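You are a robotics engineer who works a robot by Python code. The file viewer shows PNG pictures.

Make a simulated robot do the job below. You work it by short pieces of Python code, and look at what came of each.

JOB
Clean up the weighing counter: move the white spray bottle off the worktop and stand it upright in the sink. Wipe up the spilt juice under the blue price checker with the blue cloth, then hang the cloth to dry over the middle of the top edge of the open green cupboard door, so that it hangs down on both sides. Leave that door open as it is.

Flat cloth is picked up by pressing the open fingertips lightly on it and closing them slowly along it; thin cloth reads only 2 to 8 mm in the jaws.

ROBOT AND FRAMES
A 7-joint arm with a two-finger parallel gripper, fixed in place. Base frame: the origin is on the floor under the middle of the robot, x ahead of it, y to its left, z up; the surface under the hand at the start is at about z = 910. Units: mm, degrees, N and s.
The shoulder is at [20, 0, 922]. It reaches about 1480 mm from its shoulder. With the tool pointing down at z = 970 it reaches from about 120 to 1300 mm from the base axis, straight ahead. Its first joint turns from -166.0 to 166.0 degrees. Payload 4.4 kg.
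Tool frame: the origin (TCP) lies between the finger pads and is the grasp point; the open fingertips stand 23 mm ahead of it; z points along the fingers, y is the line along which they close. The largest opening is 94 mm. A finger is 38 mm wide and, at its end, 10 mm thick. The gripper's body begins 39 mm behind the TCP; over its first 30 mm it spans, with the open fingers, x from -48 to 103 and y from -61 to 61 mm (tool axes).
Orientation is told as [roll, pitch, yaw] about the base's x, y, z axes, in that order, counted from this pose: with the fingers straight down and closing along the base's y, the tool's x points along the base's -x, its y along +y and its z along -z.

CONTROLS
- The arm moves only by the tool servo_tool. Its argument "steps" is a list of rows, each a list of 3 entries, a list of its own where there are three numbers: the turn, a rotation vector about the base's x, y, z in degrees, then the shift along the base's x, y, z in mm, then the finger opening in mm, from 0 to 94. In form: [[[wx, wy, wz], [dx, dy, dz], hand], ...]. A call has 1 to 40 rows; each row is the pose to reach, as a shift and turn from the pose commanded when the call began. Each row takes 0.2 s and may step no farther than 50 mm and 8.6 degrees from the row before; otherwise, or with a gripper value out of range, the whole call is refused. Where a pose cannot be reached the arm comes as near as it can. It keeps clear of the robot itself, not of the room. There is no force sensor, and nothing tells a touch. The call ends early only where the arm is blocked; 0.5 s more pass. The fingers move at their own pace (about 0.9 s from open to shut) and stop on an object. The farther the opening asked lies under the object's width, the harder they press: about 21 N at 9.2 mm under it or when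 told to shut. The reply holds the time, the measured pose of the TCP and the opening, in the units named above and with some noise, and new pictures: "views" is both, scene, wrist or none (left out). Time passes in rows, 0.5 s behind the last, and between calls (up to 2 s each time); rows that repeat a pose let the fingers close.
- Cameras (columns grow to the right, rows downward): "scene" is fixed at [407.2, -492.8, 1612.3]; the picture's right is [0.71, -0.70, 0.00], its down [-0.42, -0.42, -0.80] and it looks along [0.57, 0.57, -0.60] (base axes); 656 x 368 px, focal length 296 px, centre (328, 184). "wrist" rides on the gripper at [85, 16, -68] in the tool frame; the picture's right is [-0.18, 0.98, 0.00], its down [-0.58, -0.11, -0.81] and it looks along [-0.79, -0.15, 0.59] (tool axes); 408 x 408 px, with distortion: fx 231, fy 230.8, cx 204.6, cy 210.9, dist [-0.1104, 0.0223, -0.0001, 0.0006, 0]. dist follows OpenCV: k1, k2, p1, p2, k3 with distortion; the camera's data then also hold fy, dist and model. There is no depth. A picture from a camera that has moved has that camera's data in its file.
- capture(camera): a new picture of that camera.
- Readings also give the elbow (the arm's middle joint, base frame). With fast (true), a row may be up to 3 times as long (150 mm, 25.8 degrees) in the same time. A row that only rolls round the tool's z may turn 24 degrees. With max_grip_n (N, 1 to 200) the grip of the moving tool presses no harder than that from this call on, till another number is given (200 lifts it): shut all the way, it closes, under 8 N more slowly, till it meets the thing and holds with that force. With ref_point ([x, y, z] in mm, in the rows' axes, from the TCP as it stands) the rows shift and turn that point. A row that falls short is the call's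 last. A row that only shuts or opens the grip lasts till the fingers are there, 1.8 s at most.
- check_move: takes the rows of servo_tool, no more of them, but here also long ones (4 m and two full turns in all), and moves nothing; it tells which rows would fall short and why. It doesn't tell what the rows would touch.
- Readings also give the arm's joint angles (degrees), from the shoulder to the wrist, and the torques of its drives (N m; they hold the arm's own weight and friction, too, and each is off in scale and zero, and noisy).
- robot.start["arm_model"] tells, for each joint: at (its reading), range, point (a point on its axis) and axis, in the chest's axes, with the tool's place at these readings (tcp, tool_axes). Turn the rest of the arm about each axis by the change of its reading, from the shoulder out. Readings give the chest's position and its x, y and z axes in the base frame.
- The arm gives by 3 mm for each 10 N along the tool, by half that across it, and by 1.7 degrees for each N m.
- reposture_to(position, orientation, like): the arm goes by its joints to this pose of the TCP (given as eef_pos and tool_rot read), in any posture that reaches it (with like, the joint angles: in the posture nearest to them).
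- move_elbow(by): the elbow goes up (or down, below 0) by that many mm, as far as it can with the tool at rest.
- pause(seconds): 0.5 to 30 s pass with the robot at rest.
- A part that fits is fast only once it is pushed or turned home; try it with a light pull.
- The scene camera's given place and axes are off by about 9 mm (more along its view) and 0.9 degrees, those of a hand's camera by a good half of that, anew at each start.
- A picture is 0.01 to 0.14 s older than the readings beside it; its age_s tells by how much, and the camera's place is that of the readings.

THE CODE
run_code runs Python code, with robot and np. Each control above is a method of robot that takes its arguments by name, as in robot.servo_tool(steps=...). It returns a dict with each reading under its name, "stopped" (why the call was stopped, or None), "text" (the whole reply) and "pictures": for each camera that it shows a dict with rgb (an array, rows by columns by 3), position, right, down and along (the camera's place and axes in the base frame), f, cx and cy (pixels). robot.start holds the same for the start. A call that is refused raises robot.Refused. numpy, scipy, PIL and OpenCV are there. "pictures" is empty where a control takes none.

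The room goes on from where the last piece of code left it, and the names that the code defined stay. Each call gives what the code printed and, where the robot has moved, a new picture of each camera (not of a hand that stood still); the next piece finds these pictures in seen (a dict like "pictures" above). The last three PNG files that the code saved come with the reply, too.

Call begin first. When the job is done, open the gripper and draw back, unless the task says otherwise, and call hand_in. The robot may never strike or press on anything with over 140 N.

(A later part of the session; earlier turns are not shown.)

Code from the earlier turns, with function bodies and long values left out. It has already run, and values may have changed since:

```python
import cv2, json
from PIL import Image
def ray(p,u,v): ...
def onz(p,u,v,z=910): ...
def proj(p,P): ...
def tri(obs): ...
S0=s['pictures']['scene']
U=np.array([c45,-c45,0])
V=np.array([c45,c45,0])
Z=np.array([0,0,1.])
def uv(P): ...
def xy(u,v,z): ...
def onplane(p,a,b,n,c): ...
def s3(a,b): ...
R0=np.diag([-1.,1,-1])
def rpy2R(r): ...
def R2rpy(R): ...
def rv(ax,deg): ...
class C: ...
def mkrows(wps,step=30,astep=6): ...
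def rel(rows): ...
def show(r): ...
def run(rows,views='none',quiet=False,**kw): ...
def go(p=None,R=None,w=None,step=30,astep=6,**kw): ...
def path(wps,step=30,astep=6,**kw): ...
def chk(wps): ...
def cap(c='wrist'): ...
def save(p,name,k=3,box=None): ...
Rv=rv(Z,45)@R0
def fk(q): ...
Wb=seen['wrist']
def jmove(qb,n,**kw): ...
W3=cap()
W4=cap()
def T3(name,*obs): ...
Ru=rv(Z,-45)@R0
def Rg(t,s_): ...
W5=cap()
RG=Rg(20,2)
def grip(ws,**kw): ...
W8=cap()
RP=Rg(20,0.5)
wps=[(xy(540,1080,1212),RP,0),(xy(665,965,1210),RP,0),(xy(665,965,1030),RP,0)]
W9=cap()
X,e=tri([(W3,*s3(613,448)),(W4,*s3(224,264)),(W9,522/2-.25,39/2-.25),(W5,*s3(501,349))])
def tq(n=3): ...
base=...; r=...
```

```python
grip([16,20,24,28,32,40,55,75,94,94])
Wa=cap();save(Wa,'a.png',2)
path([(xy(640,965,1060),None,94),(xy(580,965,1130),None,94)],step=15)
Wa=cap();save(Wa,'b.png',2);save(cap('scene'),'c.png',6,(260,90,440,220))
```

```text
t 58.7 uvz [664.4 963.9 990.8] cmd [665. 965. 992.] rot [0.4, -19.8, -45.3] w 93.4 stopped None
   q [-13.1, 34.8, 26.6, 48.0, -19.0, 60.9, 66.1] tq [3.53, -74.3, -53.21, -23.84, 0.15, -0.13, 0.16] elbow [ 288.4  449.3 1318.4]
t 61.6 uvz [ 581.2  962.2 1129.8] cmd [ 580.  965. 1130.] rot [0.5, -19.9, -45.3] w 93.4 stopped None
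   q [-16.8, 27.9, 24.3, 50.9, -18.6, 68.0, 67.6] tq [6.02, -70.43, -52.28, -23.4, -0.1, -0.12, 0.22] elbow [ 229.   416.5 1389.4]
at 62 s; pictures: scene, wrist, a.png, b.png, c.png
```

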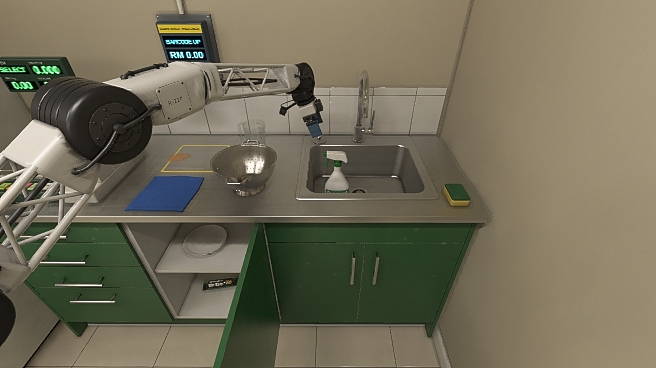

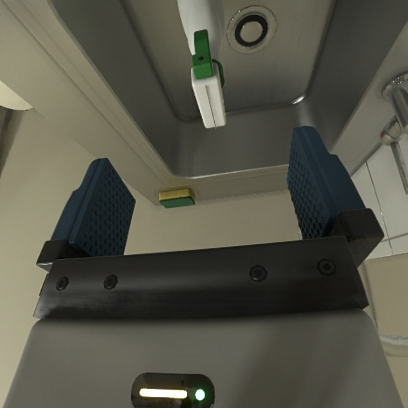

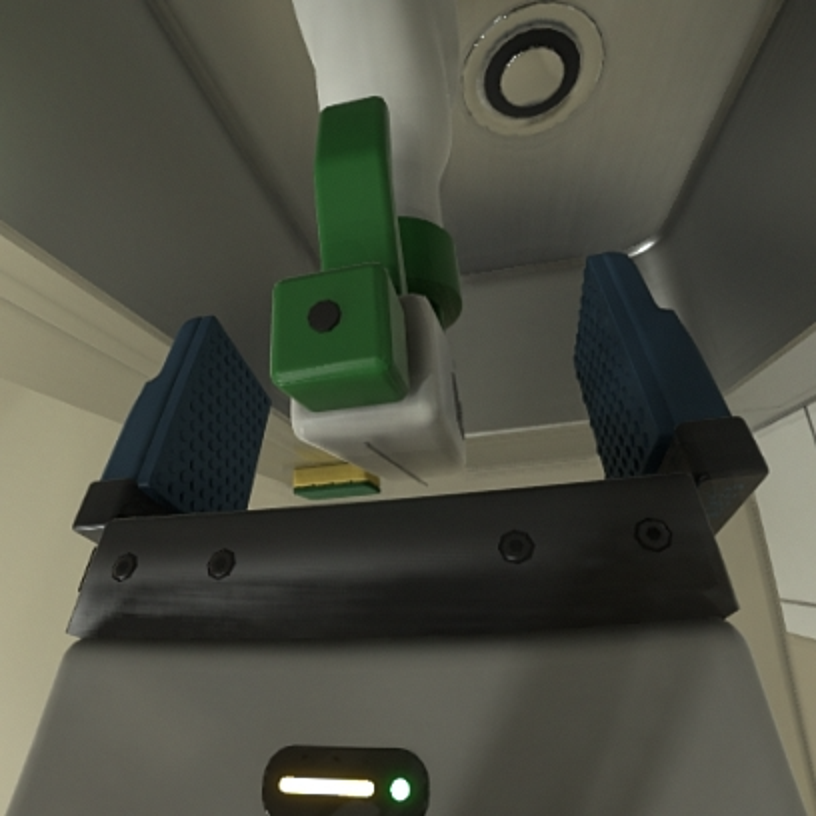

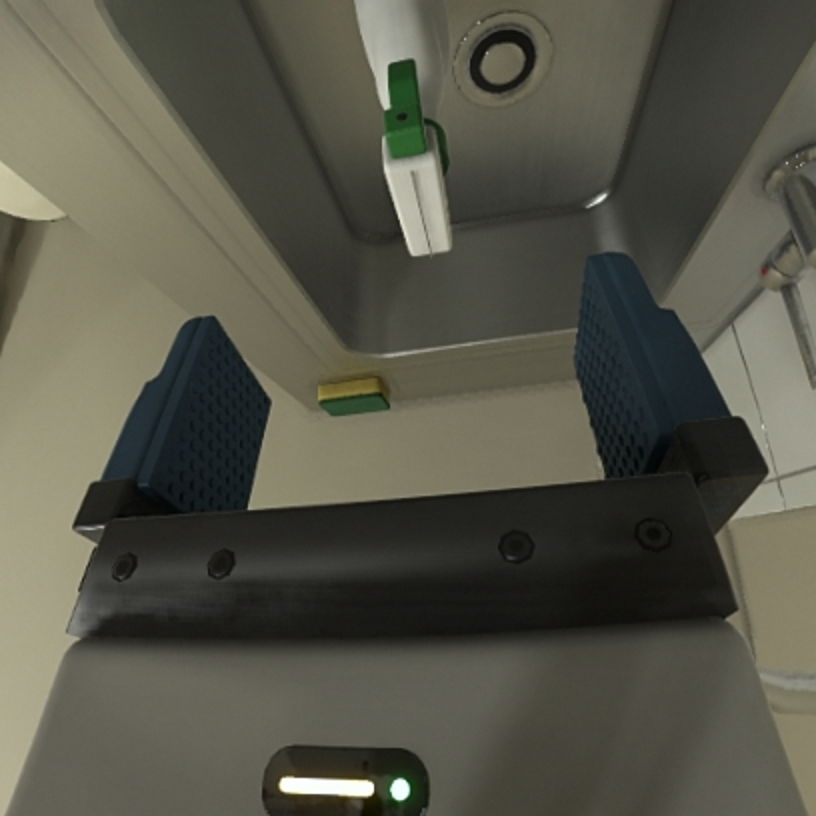

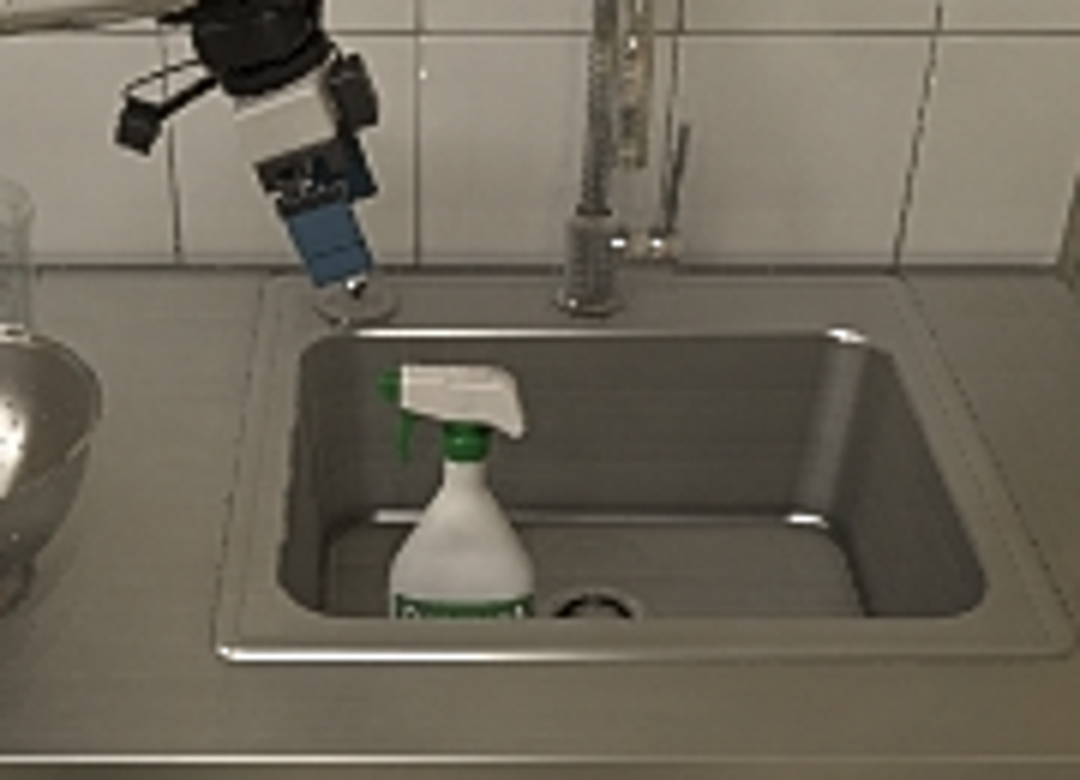

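```python
wps=[(xy(540,820,1170),Ru,None),(xy(330,600,1130),Ru,None)]
print(robot.check_move(steps=rel(mkrows(wps)))['text'])
path(wps,step=25)
D1=cap();save(D1,'a.png',3)
path([(xy(340,420,1060),Ru,None)],step=20)
D2=cap();save(D2,'b.png',3)
```

```text
every row is in reach
t 66.1 uvz [ 329.7  598.8 1130.7] cmd [ 330.  600. 1130.] rot [0.2, 0.1, -45.1] w 93.4 stopped None
   q [-16.5, -13.9, 35.1, 96.0, 0.1, 62.6, 61.6] tq [4.34, -28.6, -40.07, -21.6, 0.2, -0.01, 0.06] elbow [  54.5   88.9 1547.4]
t 68.5 uvz [ 341.1  420.  1058.1] cmd [ 340.  420. 1060.] rot [0.2, 0.0, -45.0] w 93.4 stopped None
   q [-6.0, -26.7, 40.1, 110.5, 0.2, 56.0, 51.0] tq [3.69, -13.96, -36.34, -21.39, 0.18, 0.1, 0.29] elbow [  -1.8   -5.7 1542.5]
at 69 s; pictures: scene, wrist, a.png, b.png
```

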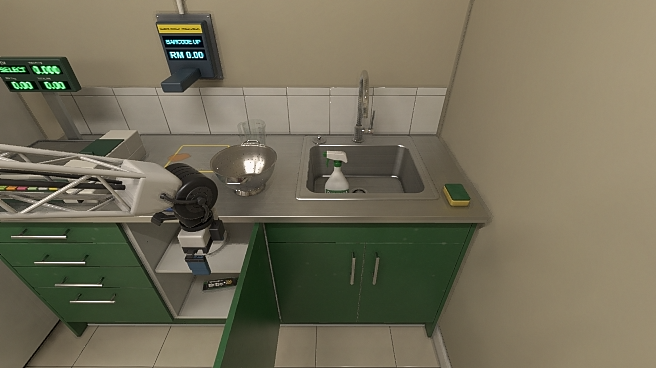

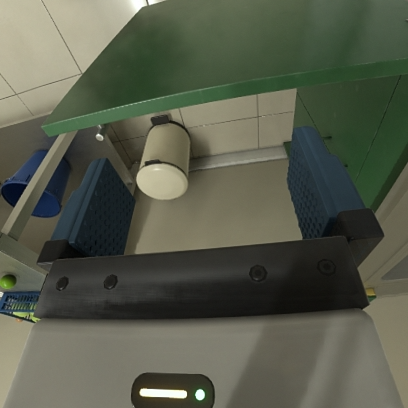

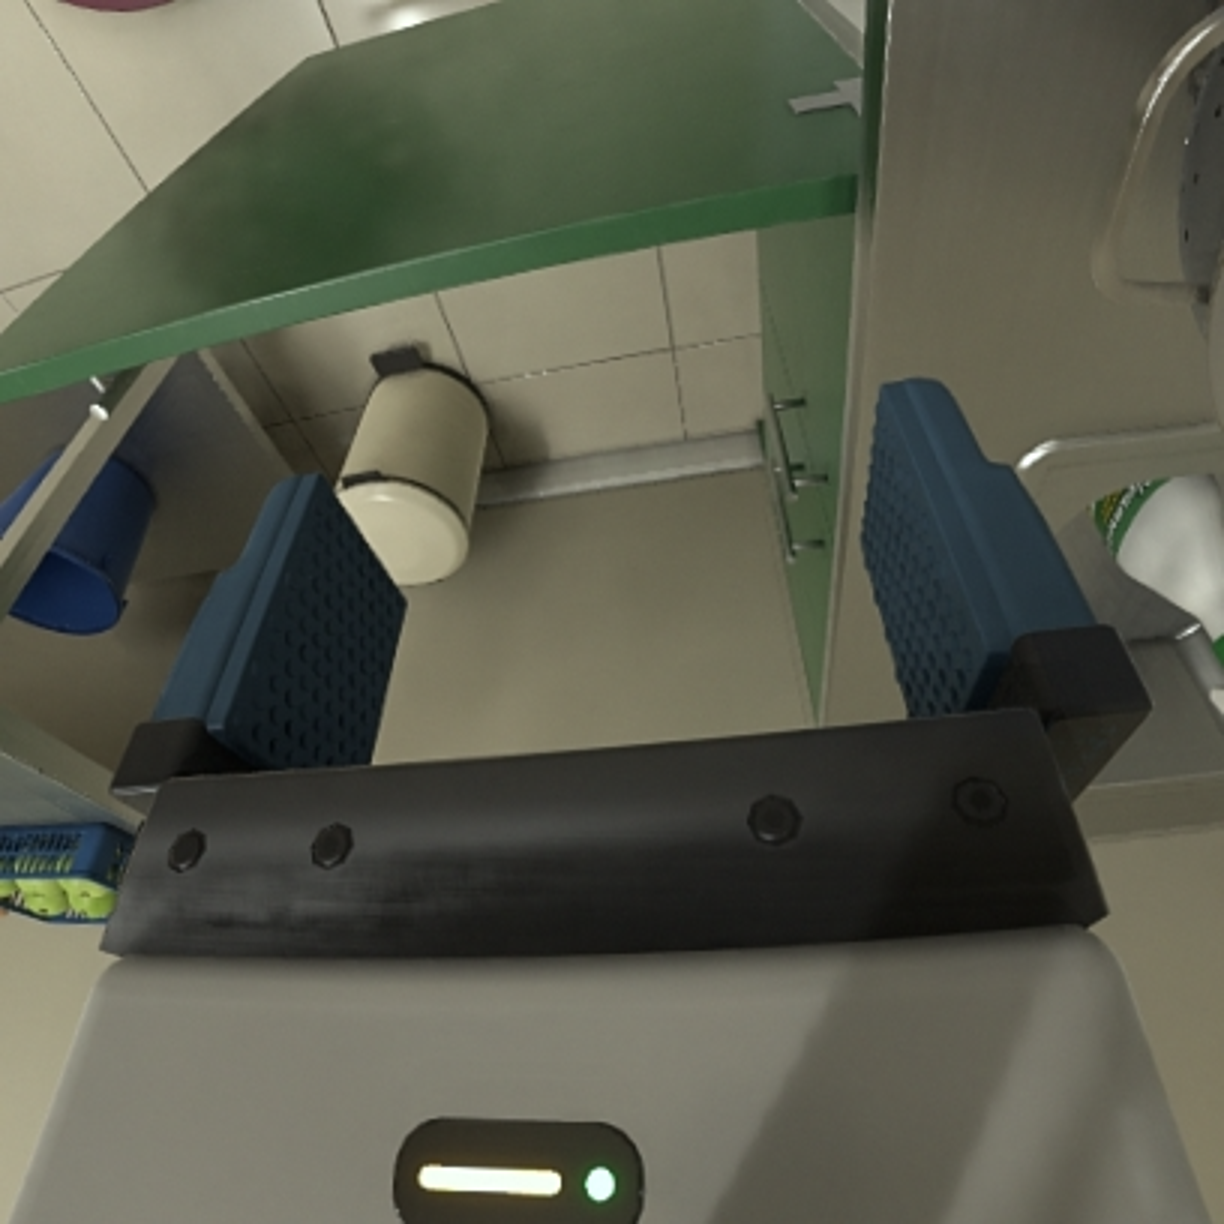

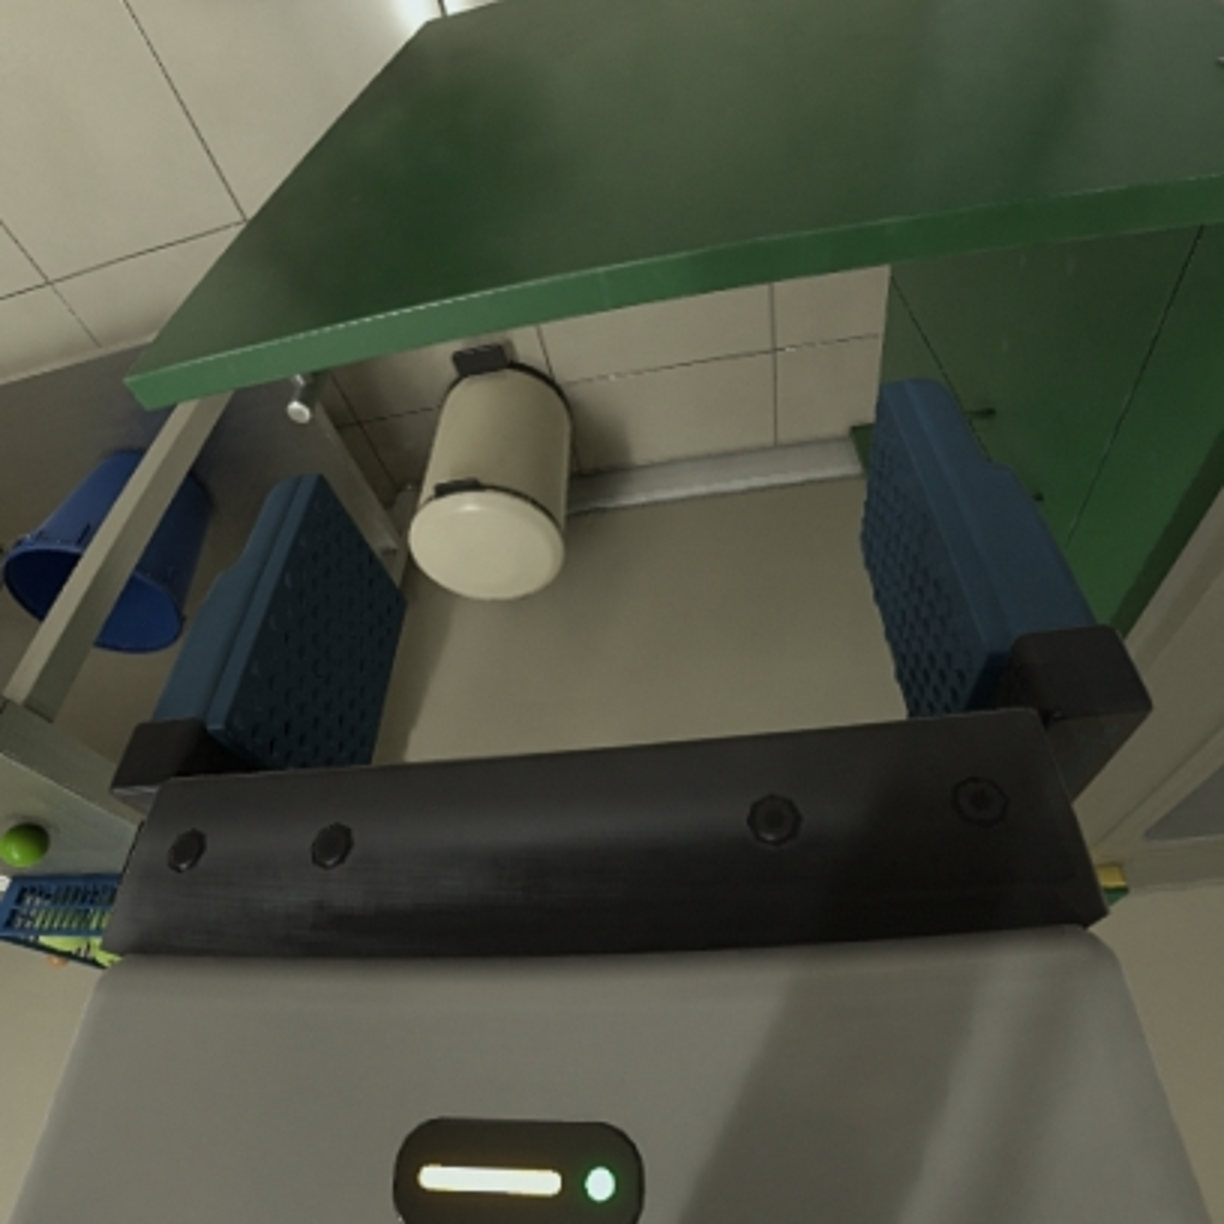

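```python
path([(xy(300,400,960),Ru,None)],step=20)
D3=cap();save(D3,'a.png',3)
T3('free corner inner',(D2,124,379),(Wb,822,221*0+478) ) if False else None
for z in (865,870,875,880):
    print(z,[uv(onz(p,*s3(a,b),z))[:2] for p,a,b in [(D2,124,379),(D2,146,409),(D2,600,268),(D2,604,308),(D1,855,175),(D1,853,214),(D1,400,264),(D1,400,297),(S0,765,668),(S0,778,668),(S0,641,1100),(S0,664,1100)]])
```

```text
t 70.2 uvz [300.2 397.5 959.5] cmd [300. 400. 960.] rot [0.2, 0.0, -45.0] w 93.4 stopped None
   q [-8.3, -27.5, 44.9, 116.1, 0.1, 46.4, 53.2] tq [5.01, -15.04, -33.99, -17.36, 0.23, -0.09, 0.32] elbow [   9.3    7.1 1530.3]
865 [array([374.5, 192.1]), array([390.8, 191.1]), array([373.6, 407.9]), array([389.7, 406.2]), array([373. , 699.8]), array([390.2, 699.9]), array([374.2, 487.4]), array([389.9, 480.6]), array([369.2, 712.7]), array([384.8, 712.8]), array([370. , 237.2]), array([387.8, 237.2])]
870 [array([372.2, 196.8]), array([388.2, 195.8]), array([371.3, 408.4]), array([387.1, 406.7]), array([371.1, 698.5]), array([388. , 698.6]), array([372.2, 489.3]), array([387.7, 482.7]), array([371. , 707.5]), array([386.5, 707.6]), array([371.8, 235.2]), array([389.4, 235.2])]
875 [array([369.9, 201.4]), array([385.6, 200.4]), array([369. , 408.9]), array([384.5, 407.3]), array([369.1, 697.3]), array([385.8, 697.3]), array([370.2, 491.2]), array([385.5, 484.7]), array([372.8, 702.3]), array([388.2, 702.4]), array([373.6, 233.2]), array([391.1, 233.2])]
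880 [array([367.6, 206.1]), array([383. , 205.1]), array([366.7, 409.4]), array([382. , 407.8]), array([367.2, 696. ]), array([383.6, 696. ]), array([368.3, 493.2]), array([383.3, 486.7]), array([374.6, 697.2]), array([389.9, 697.2]), array([375.4, 231.2]), array([392.8, 231.3])]
at 70 s; pictures: scene, wrist, a.png
```

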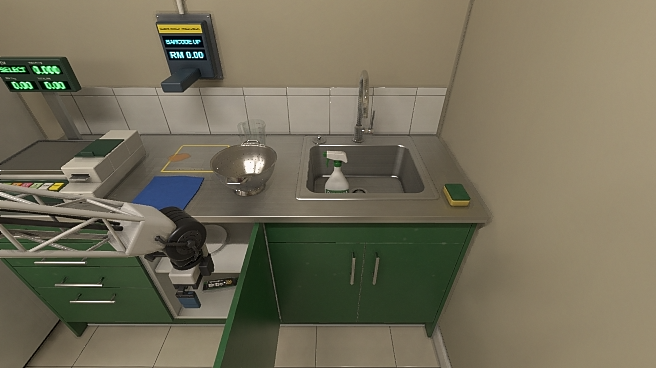

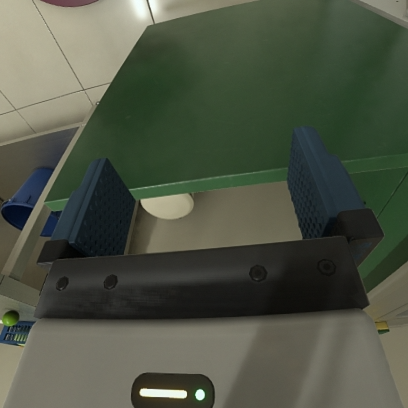

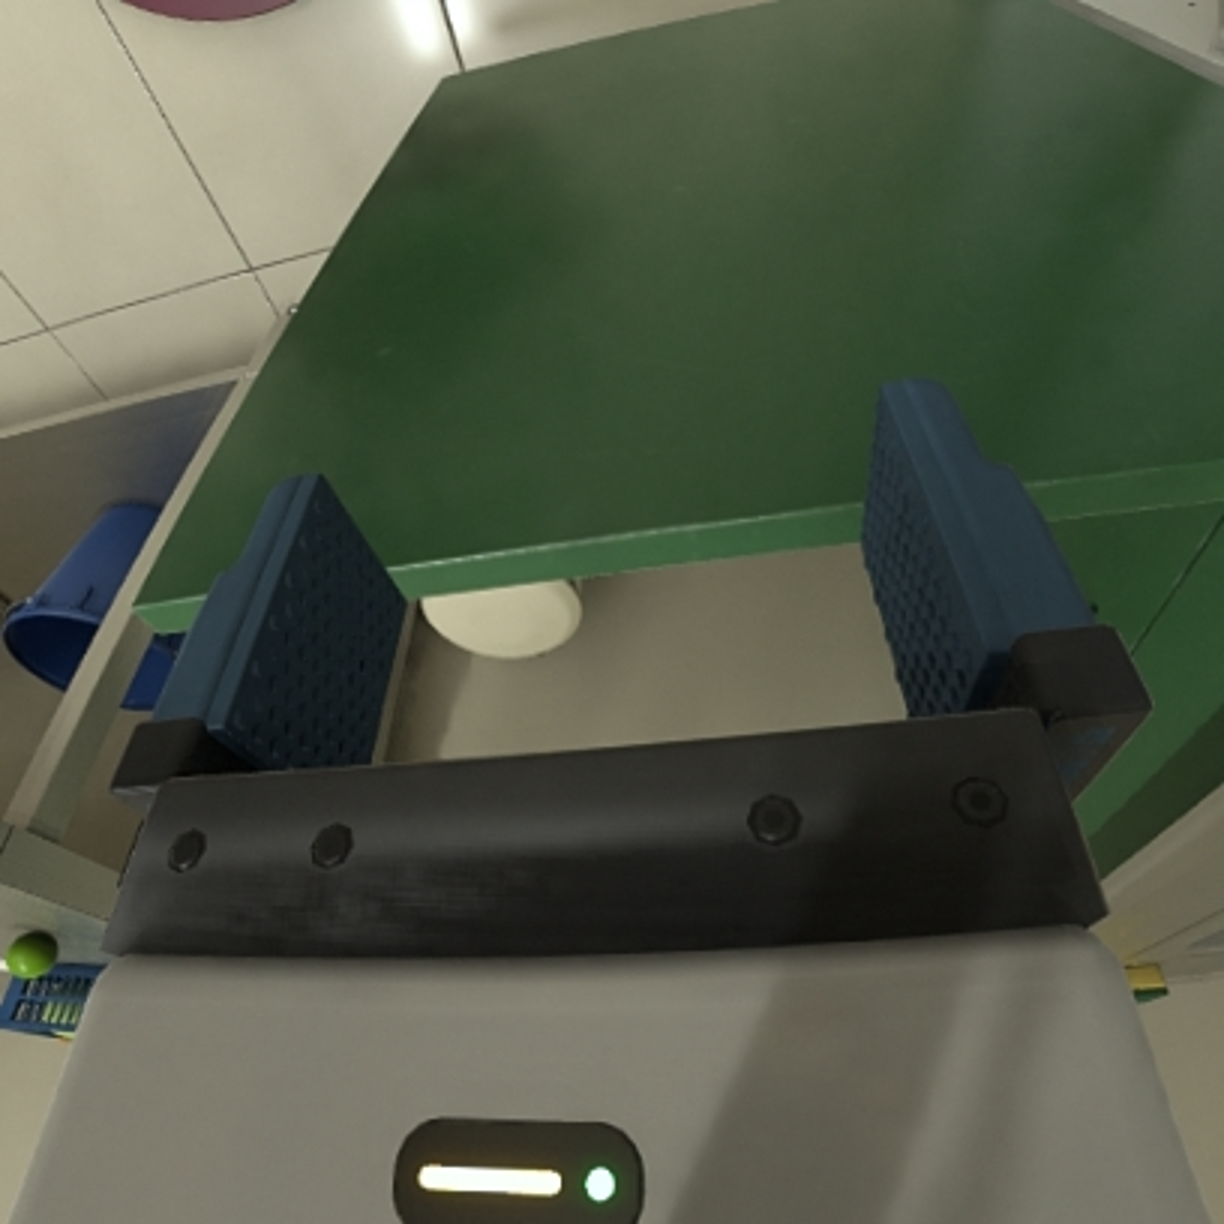

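```python
wps=[(xy(280,450,1080),Ru,None),(xy(100,680,1100),rv(Z,10)@R0,None),(xy(40,800,1100),Rv,None)]
print(robot.check_move(steps=rel(mkrows(wps)))['text'])
path(wps,step=25)
C1=cap();save(C1,'a.png',3)
path([(xy(20,930,1080),rv(U,55)@Rv,None)],step=20)
C2=cap();save(C2,'b.png',3)
```

```text
every row is in reach
t 75.4 uvz [  41.4  800.1 1100.1] cmd [  40.  800. 1100.] rot [-0.2, 0.1, 44.8] w 93.4 stopped None
   q [-43.1, -2.0, 34.2, 85.2, -0.3, 62.7, -1.5] tq [5.04, -42.38, -44.85, -20.64, 0.4, -0.22, 0.51] elbow [  23.8  223.1 1518.9]
t 77.9 uvz [  22.3  929.1 1080.2] cmd [  20.  930. 1080.] rot [0.2, -55.0, 44.5] w 93.4 stopped None
   q [-44.5, -7.5, 49.3, 80.8, 4.8, 2.3, -4.8] tq [5.57, -40.89, -45.45, -19.9, 0.4, -1.13, 0.39] elbow [  17.8  229.5 1475.8]
at 78 s; pictures: scene, wrist, a.png, b.png
```

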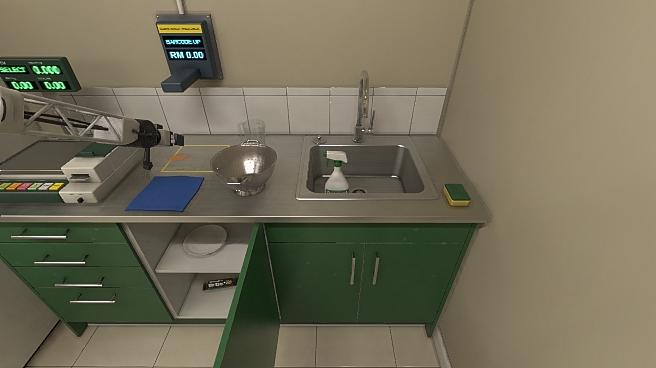

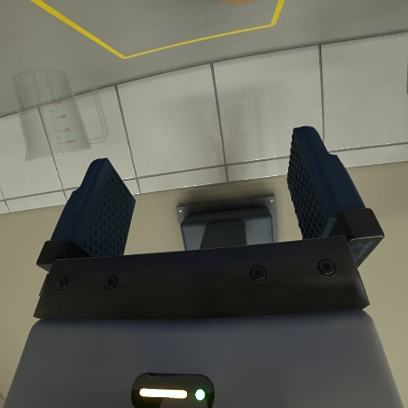

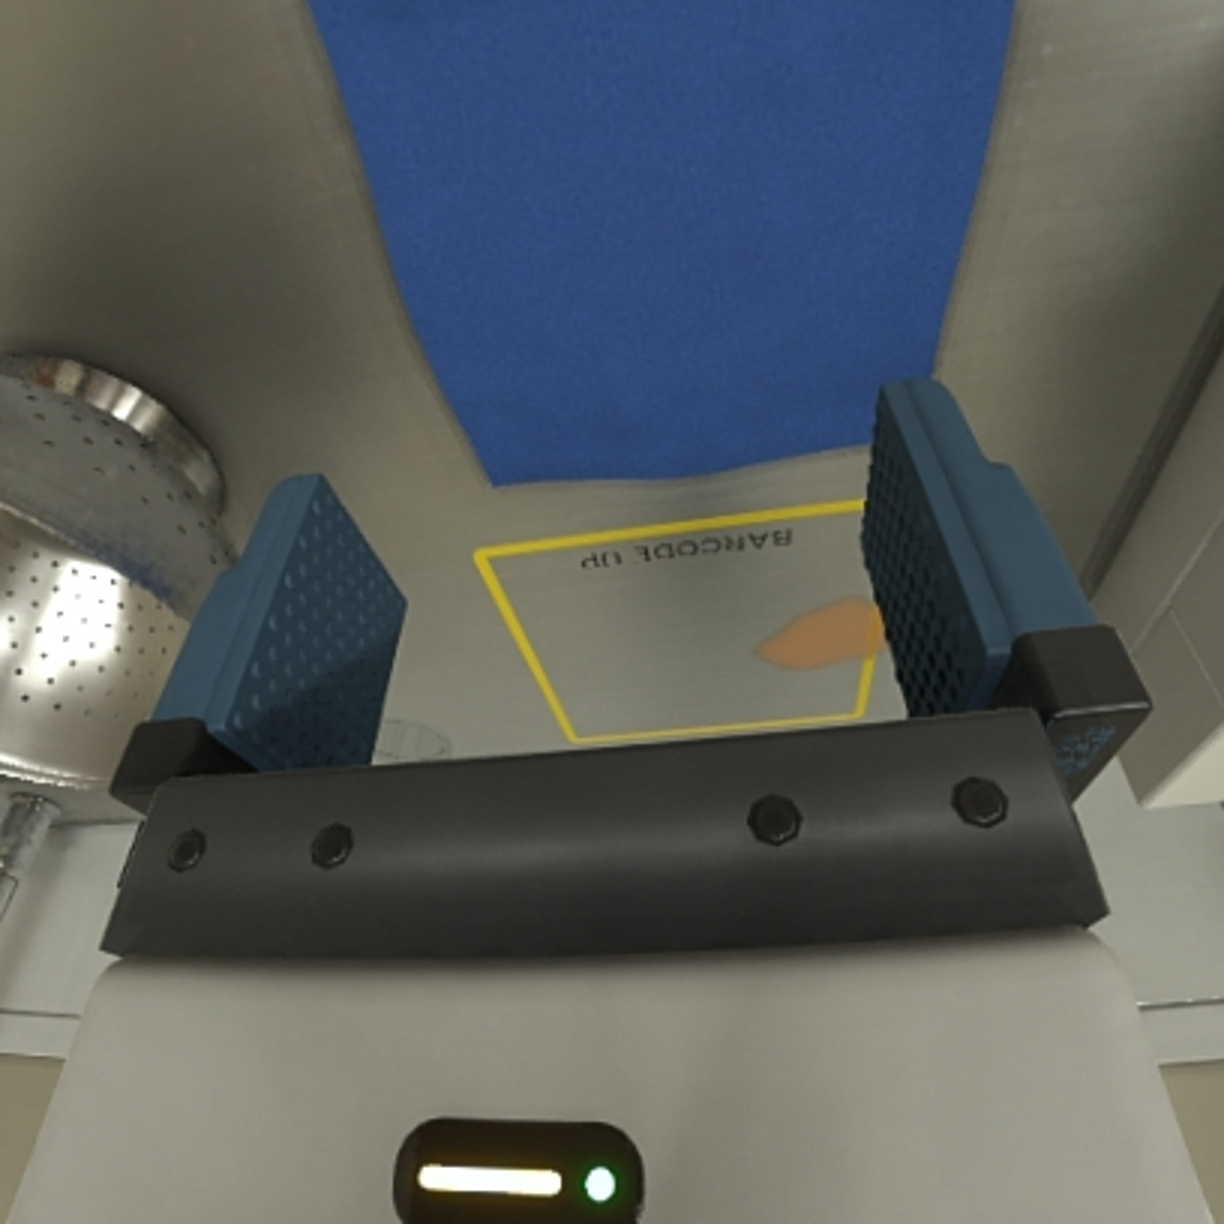

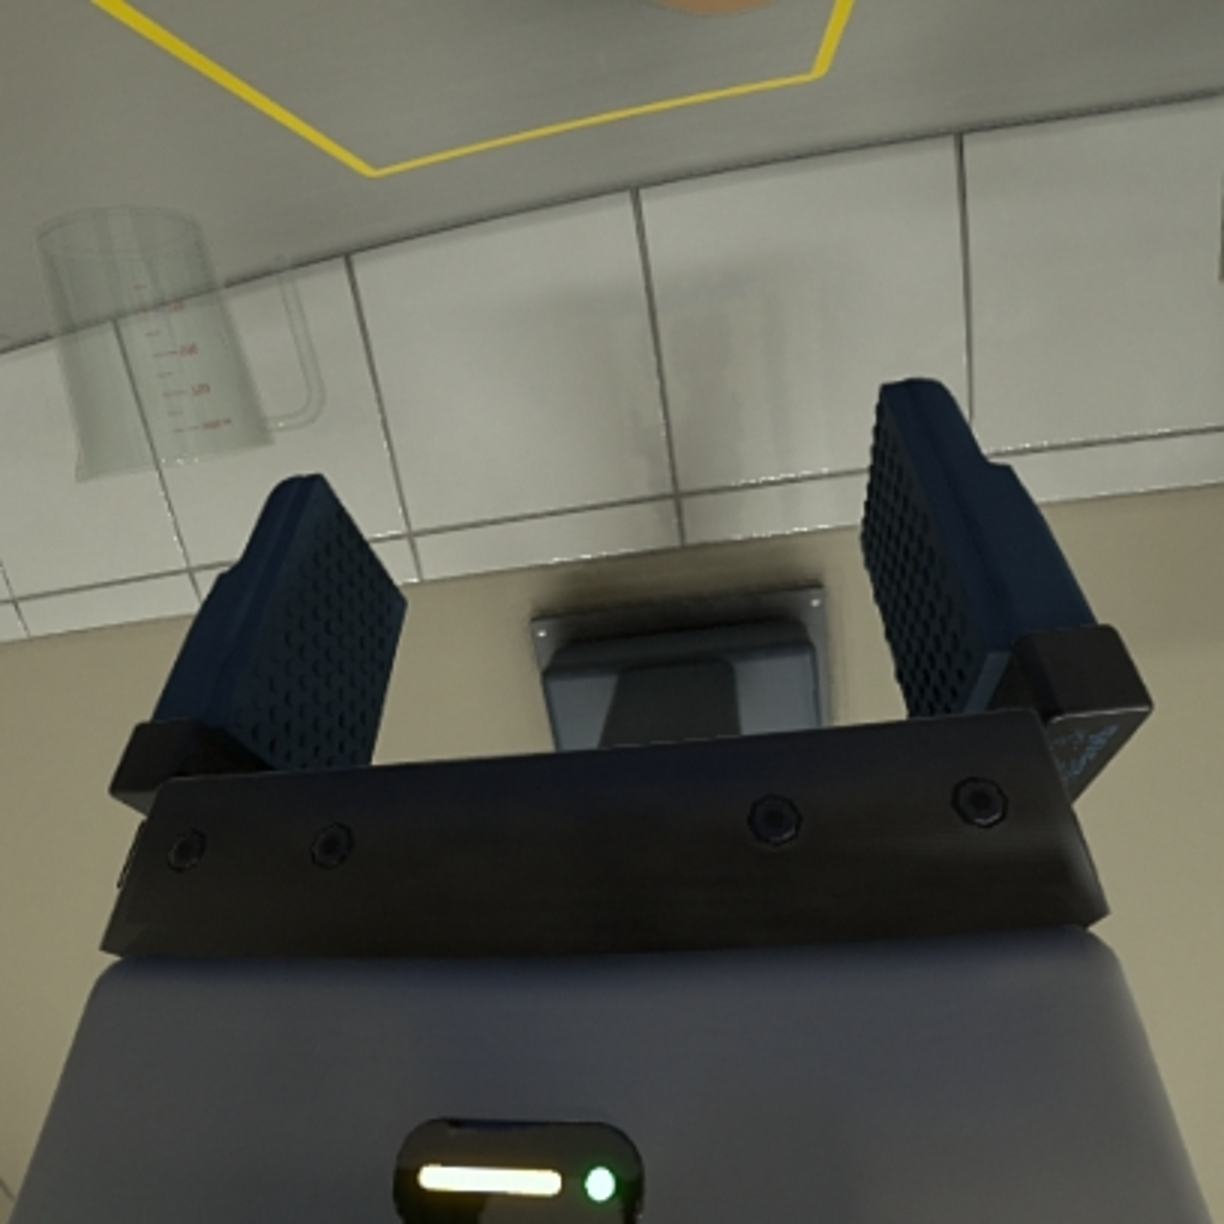

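```python
T3('nose root R',(C2,625,668),(S0,598,233))
T3('plate BR',(C2,530,618),(S0,668,237))
print('nose underside root',uv(onplane(C2,*s3(675,662),V,1245)),uv(onplane(C2,*s3(622,668),V,1245)),uv(onplane(C2,*s3(735,660),V,1245)))
print('wall foot',uv(onz(C2,*s3(634,188))))
path([(xy(-10,960,1070),rv(U,12)@Rv,None)],step=20)
C3=cap();save(C3,'a.png',3)
def ortho(p,u0,u1,v0,v1,z=910,k=2):
    uu,vv=np.meshgrid(np.arange(u0,u1,1/k),np.arange(v1,v0,-1/k))
    P=uu[...,None]*U+vv[...,None]*V+z*Z-p['position']
    x,y,zz=P@p['right'],P@p['down'],P@p['along'];x=x/zz;y=y/zz
    r2=x*x+y*y
    if 'dist' in p:
        c=1+p['dist'][0]*r2+p['dist'][1]*r2*r2;x=x*c;y=y*c
    mx=(p['cx']+p['f']*x).astype('f4');my=(p['cy']+p.get('fy',p['f'])*y).astype('f4')
    mx[(zz<0)|(r2>3)]=-10
    im=cv2.remap(p['rgb'],mx,my,cv2.INTER_CUBIC).copy()
    for u in range(int(np.ceil(u0/50))*50,u1,50):
        cv2.line(im,(int((u-u0)*k),0),(int((u-u0)*k),12),(255,0,0),1);cv2.putText(im,str(u),(int((u-u0)*k)+2,24),0,.4,(255,0,0),1)
        for v in range(int(np.ceil(v0/50))*50,v1,50): cv2.circle(im,(int((u-u0)*k),int((v1-v)*k)),1,(255,0,0),-1)
    for v in range(int(np.ceil(v0/50))*50,v1,50):
        cv2.putText(im,str(v),(2,int((v1-v)*k)+4),0,.4,(255,0,0),1)
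    return im
Image.fromarray(np.hstack([ortho(C3,-250,250,680,1320,k=1.5),ortho(C1,-250,250,680,1320,k=1.5),ortho(S0,-250,250,680,1320,k=1.5)])).save('b.png')
```

```text
nose root R [  70.3 1250.9 1214. ] [1.5, 1.5]
plate BR [ 147.3 1314.6 1189.4] [0.5, 0.5]
nose underside root [  37.4 1245.  1210.2] [  72.5 1245.  1210.5] [  -1.2 1245.  1213.1]
wall foot [  26.5 1324.2  910. ]
t 79.9 uvz [ -10.1  958.5 1070.2] cmd [ -10.  960. 1070.] rot [-0.1, -12.1, 45.2] w 93.4 stopped None
   q [-46.5, 9.4, 34.0, 72.1, -0.4, 52.4, 1.7] tq [4.51, -53.16, -48.07, -21.68, 0.77, -0.52, 0.14] elbow [   4.6  333.  1467.2]
at 80 s; pictures: scene, wrist, a.png
```

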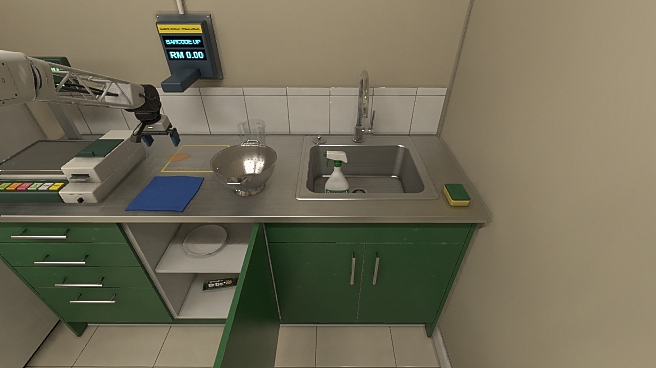

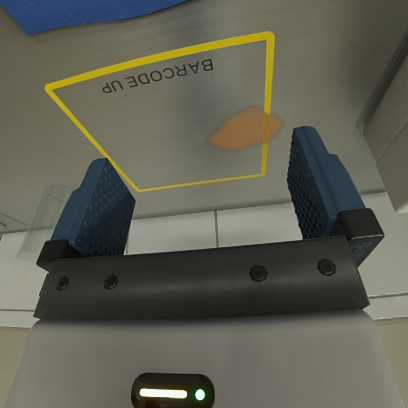

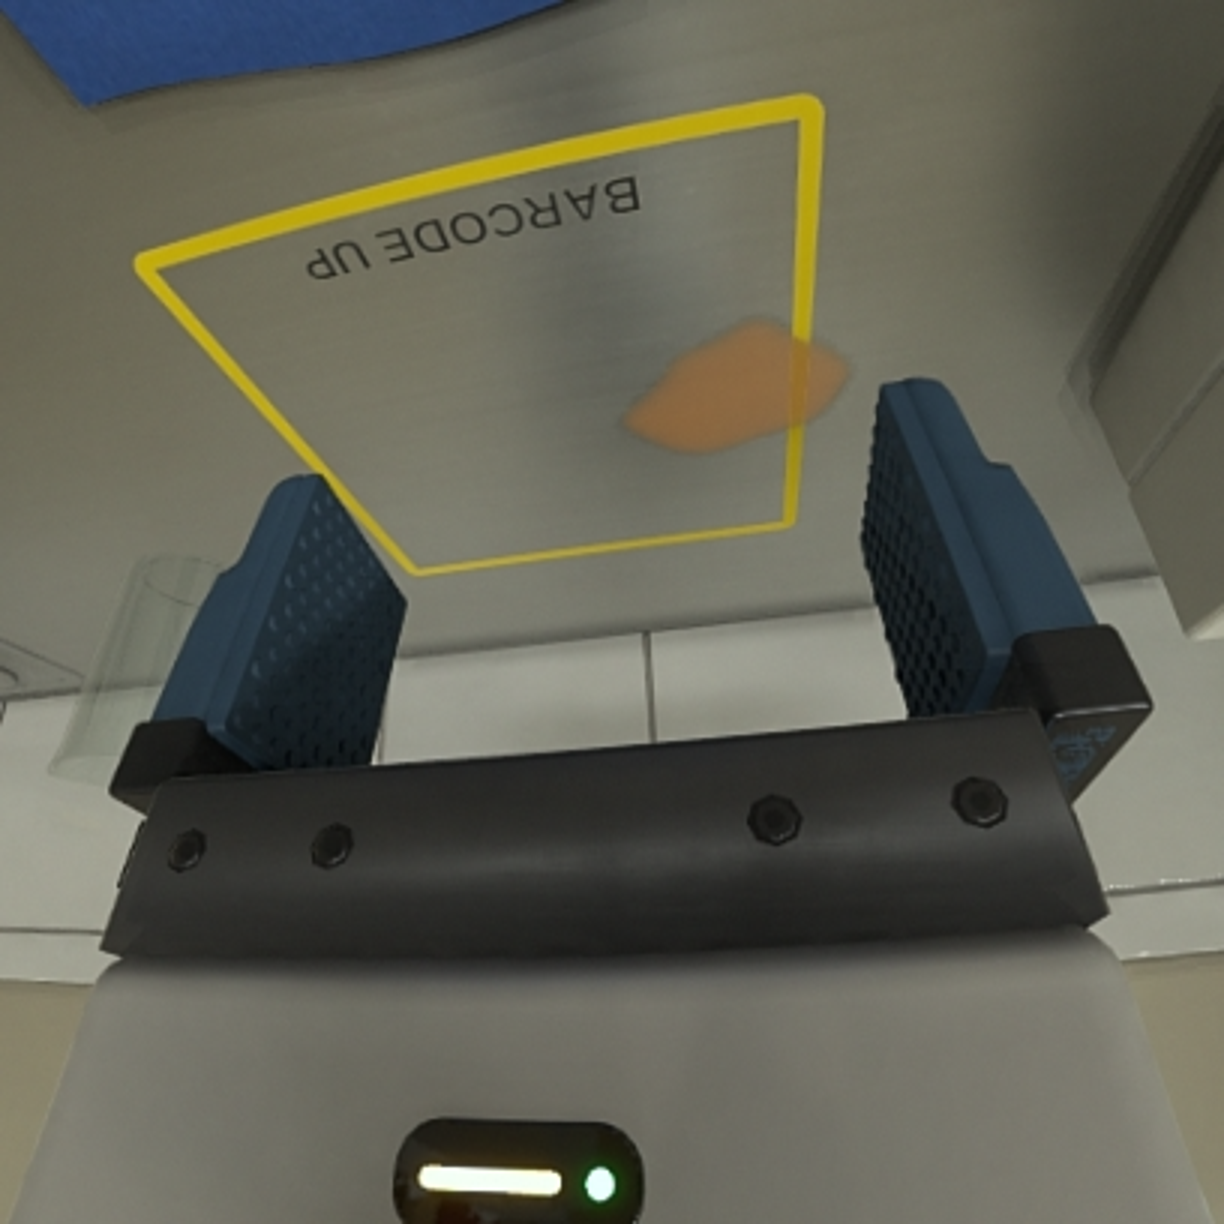

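View /workdir/runs/start0/b.png

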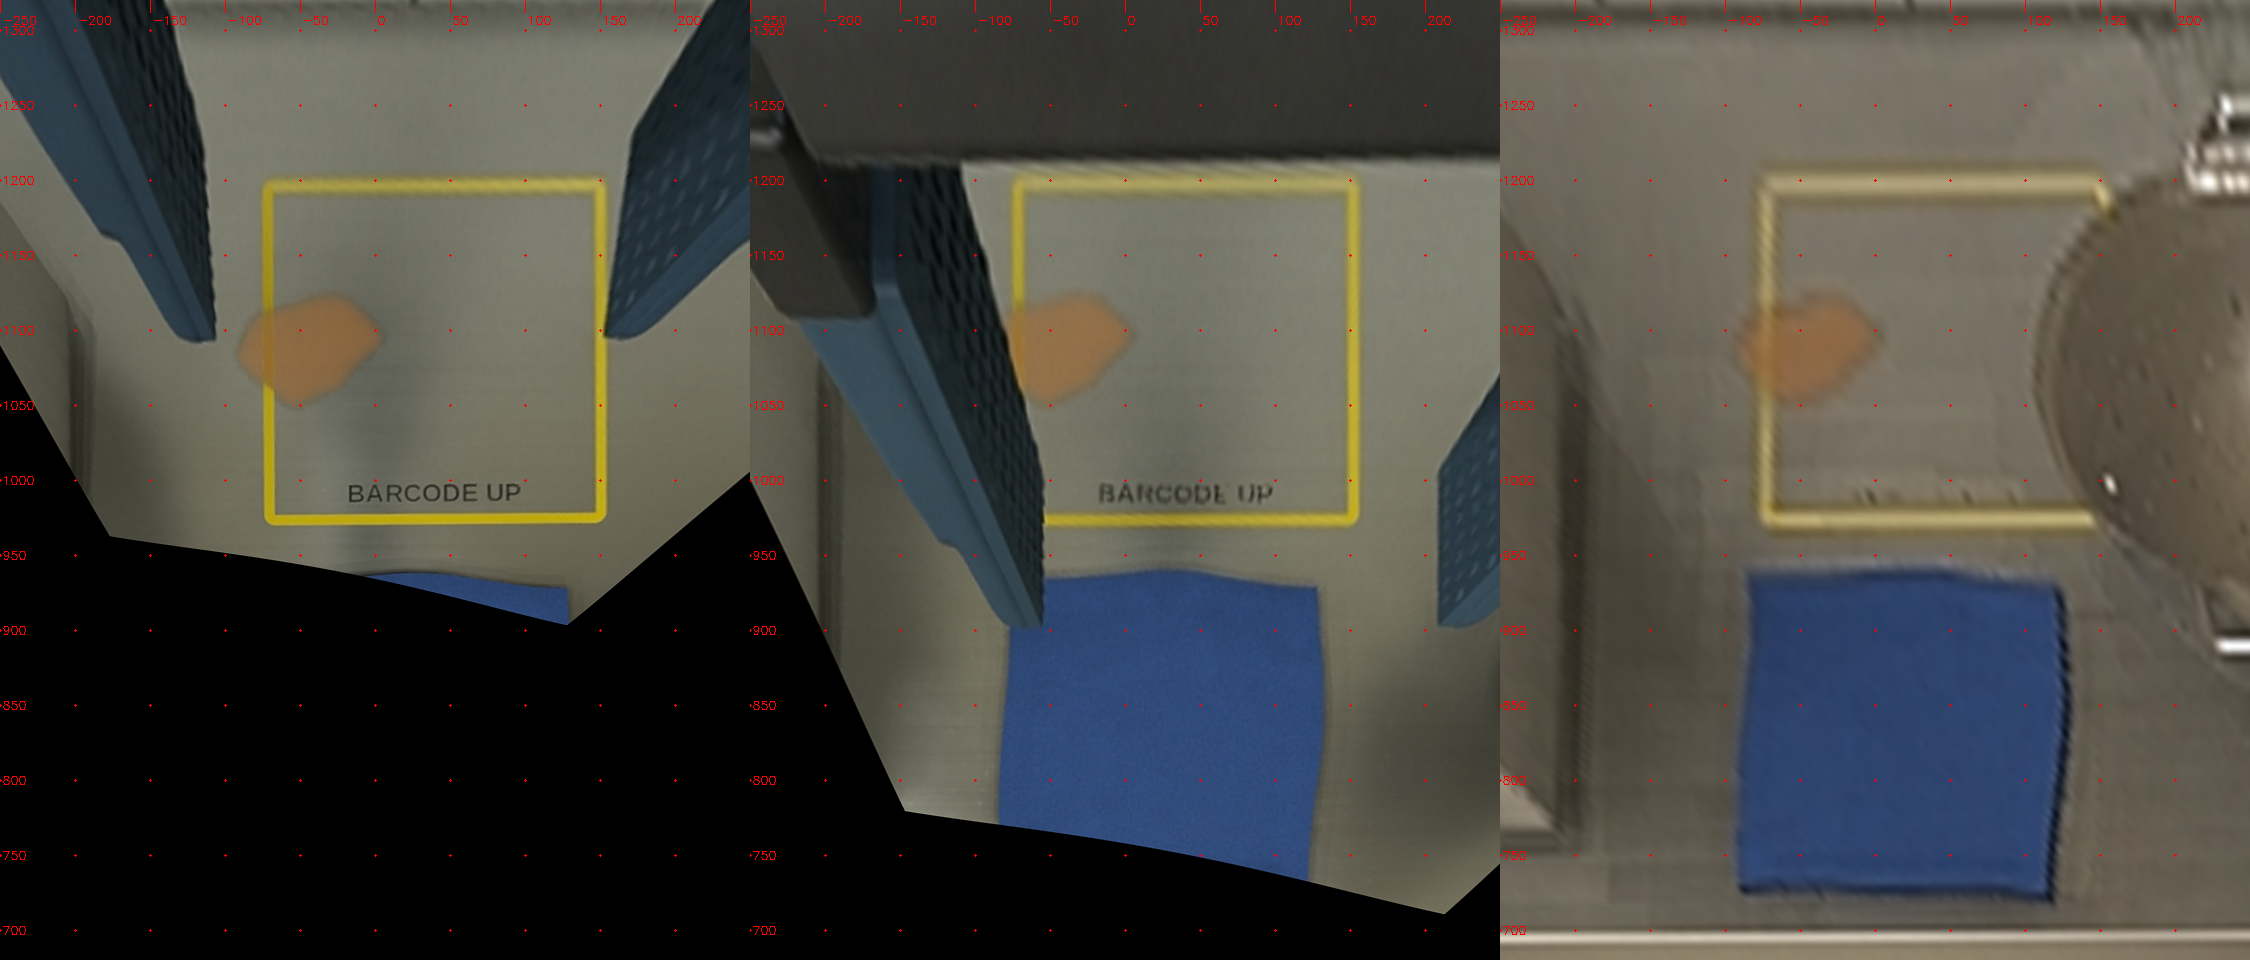

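```python
Rw=rv(Z,135)@R0
wps=[(xy(10,889,1060),Rv,70),(xy(24,889,1050),Rw,56),(xy(24,889,955),Rw,56)]
print(robot.check_move(steps=rel(mkrows(wps)))['text'])
path(wps,step=20)
C4=cap();save(C4,'a.png',2);Image.fromarray(ortho(C4,-250,150,700,1100,z=912,k=2)).save('b.png')
```

```text
every row is in reach
t 85.3 uvz [ 24.  887.8 955.5] cmd [ 24. 889. 955.] rot [0.1, -0.1, 134.9] w 55.9 stopped None
   q [-44.3, 9.8, 36.7, 78.9, 0.1, 54.8, -90.7] tq [4.63, -52.68, -47.22, -19.79, 0.02, -0.16, 0.39] elbow [  20.6  351.9 1452.1]
at 85 s; pictures: scene, wrist, a.png, b.png
```

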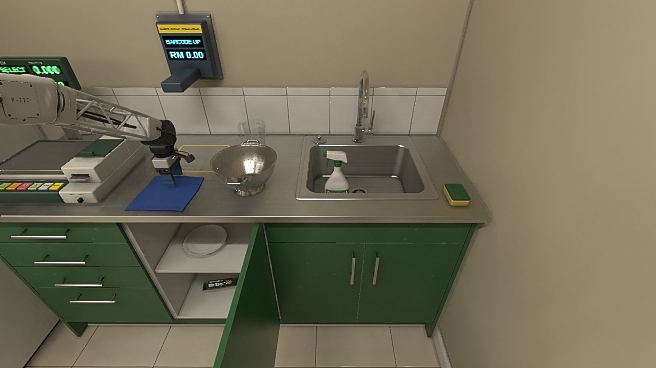

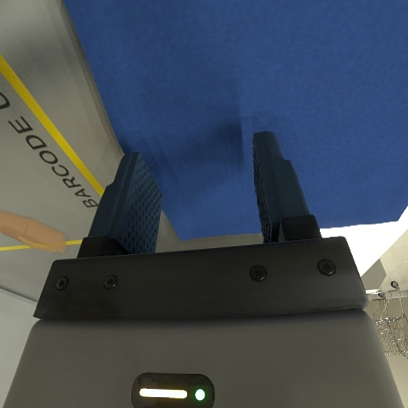

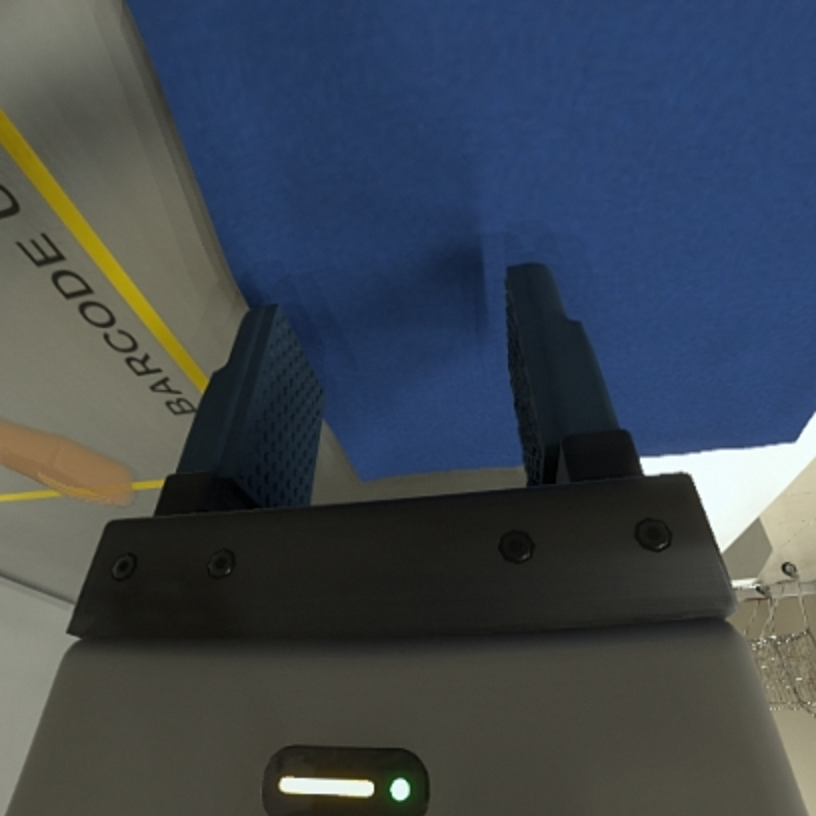

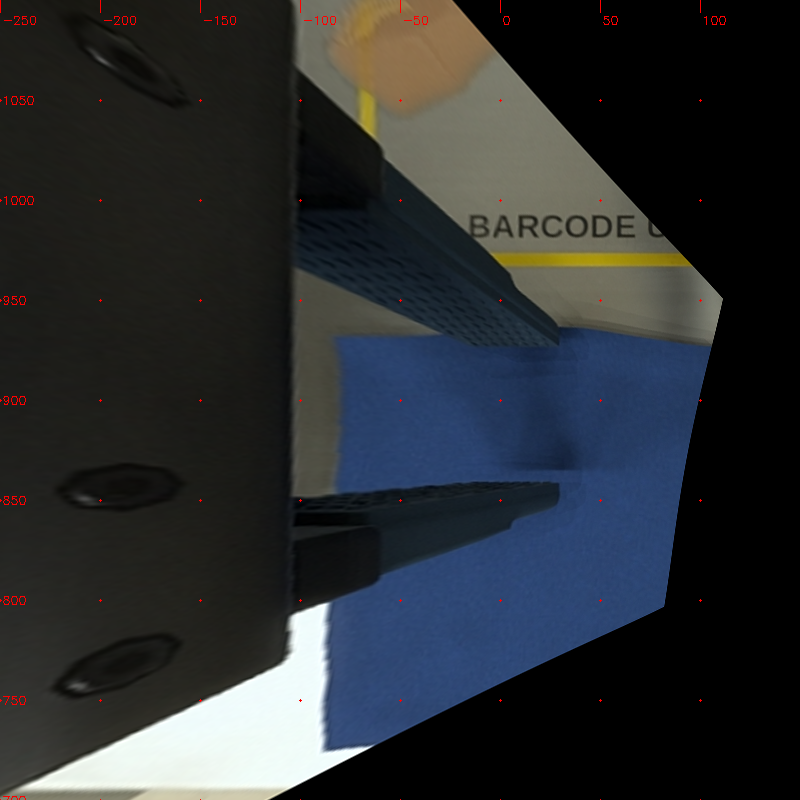

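```python
def Jz(q):
    P,_=fk(q);J=[]
    for i in range(7):
        d=np.zeros(7);d[i]=.1
        J.append((fk(np.array(q)+d)[0][-1]-P[-1])/np.radians(.1)/1000)
    return np.array(J)
def fz(r,base):
    J=Jz(r['joint angles'])[1:4,2];d=(np.array(r['joint torques'])-base)[1:4]
    return float(-(J@d)/(J@J))
ts=[]
for z in [946,943,941]:
    r=go(xy(24,888,z),step=5,quiet=True);ts.append(r['joint torques'])
base=np.mean(ts,0);print(base)
for z in [939,937.5,936,935,934,933,932,931,930]:
    r=go(xy(24,888,z),step=5,quiet=True);f=fz(r,base)
    print(z,uv(np.array(r['eef_pos'])),r['joint torques'],round(f,1))
    if f>5: break
C5=cap();save(C5,'a.png',2)
```

```text
[  4.8 -52.7 -47.5 -20.    0.3  -0.    0.2]
939 [ 24.7 886.9 939.2] [4.08, -50.81, -47.39, -19.09, 0.38, -0.09, 0.27] 1.3
937.5 [ 25.4 887.2 939. ] [5.54, -53.19, -47.43, -18.99, 0.43, -0.12, 0.33] 0.1
936 [ 25.8 887.2 937.5] [4.25, -50.16, -44.74, -17.57, 0.2, 0.08, 0.22] 3.4
935 [ 25.7 887.4 937.1] [6.11, -49.12, -44.42, -18.15, 0.32, -0.22, 0.0] 3.9
934 [ 24.2 887.4 937.5] [5.45, -48.23, -42.03, -16.61, 0.17, -0.32, 0.19] 6.0
at 89 s; pictures: scene, wrist, a.png
```

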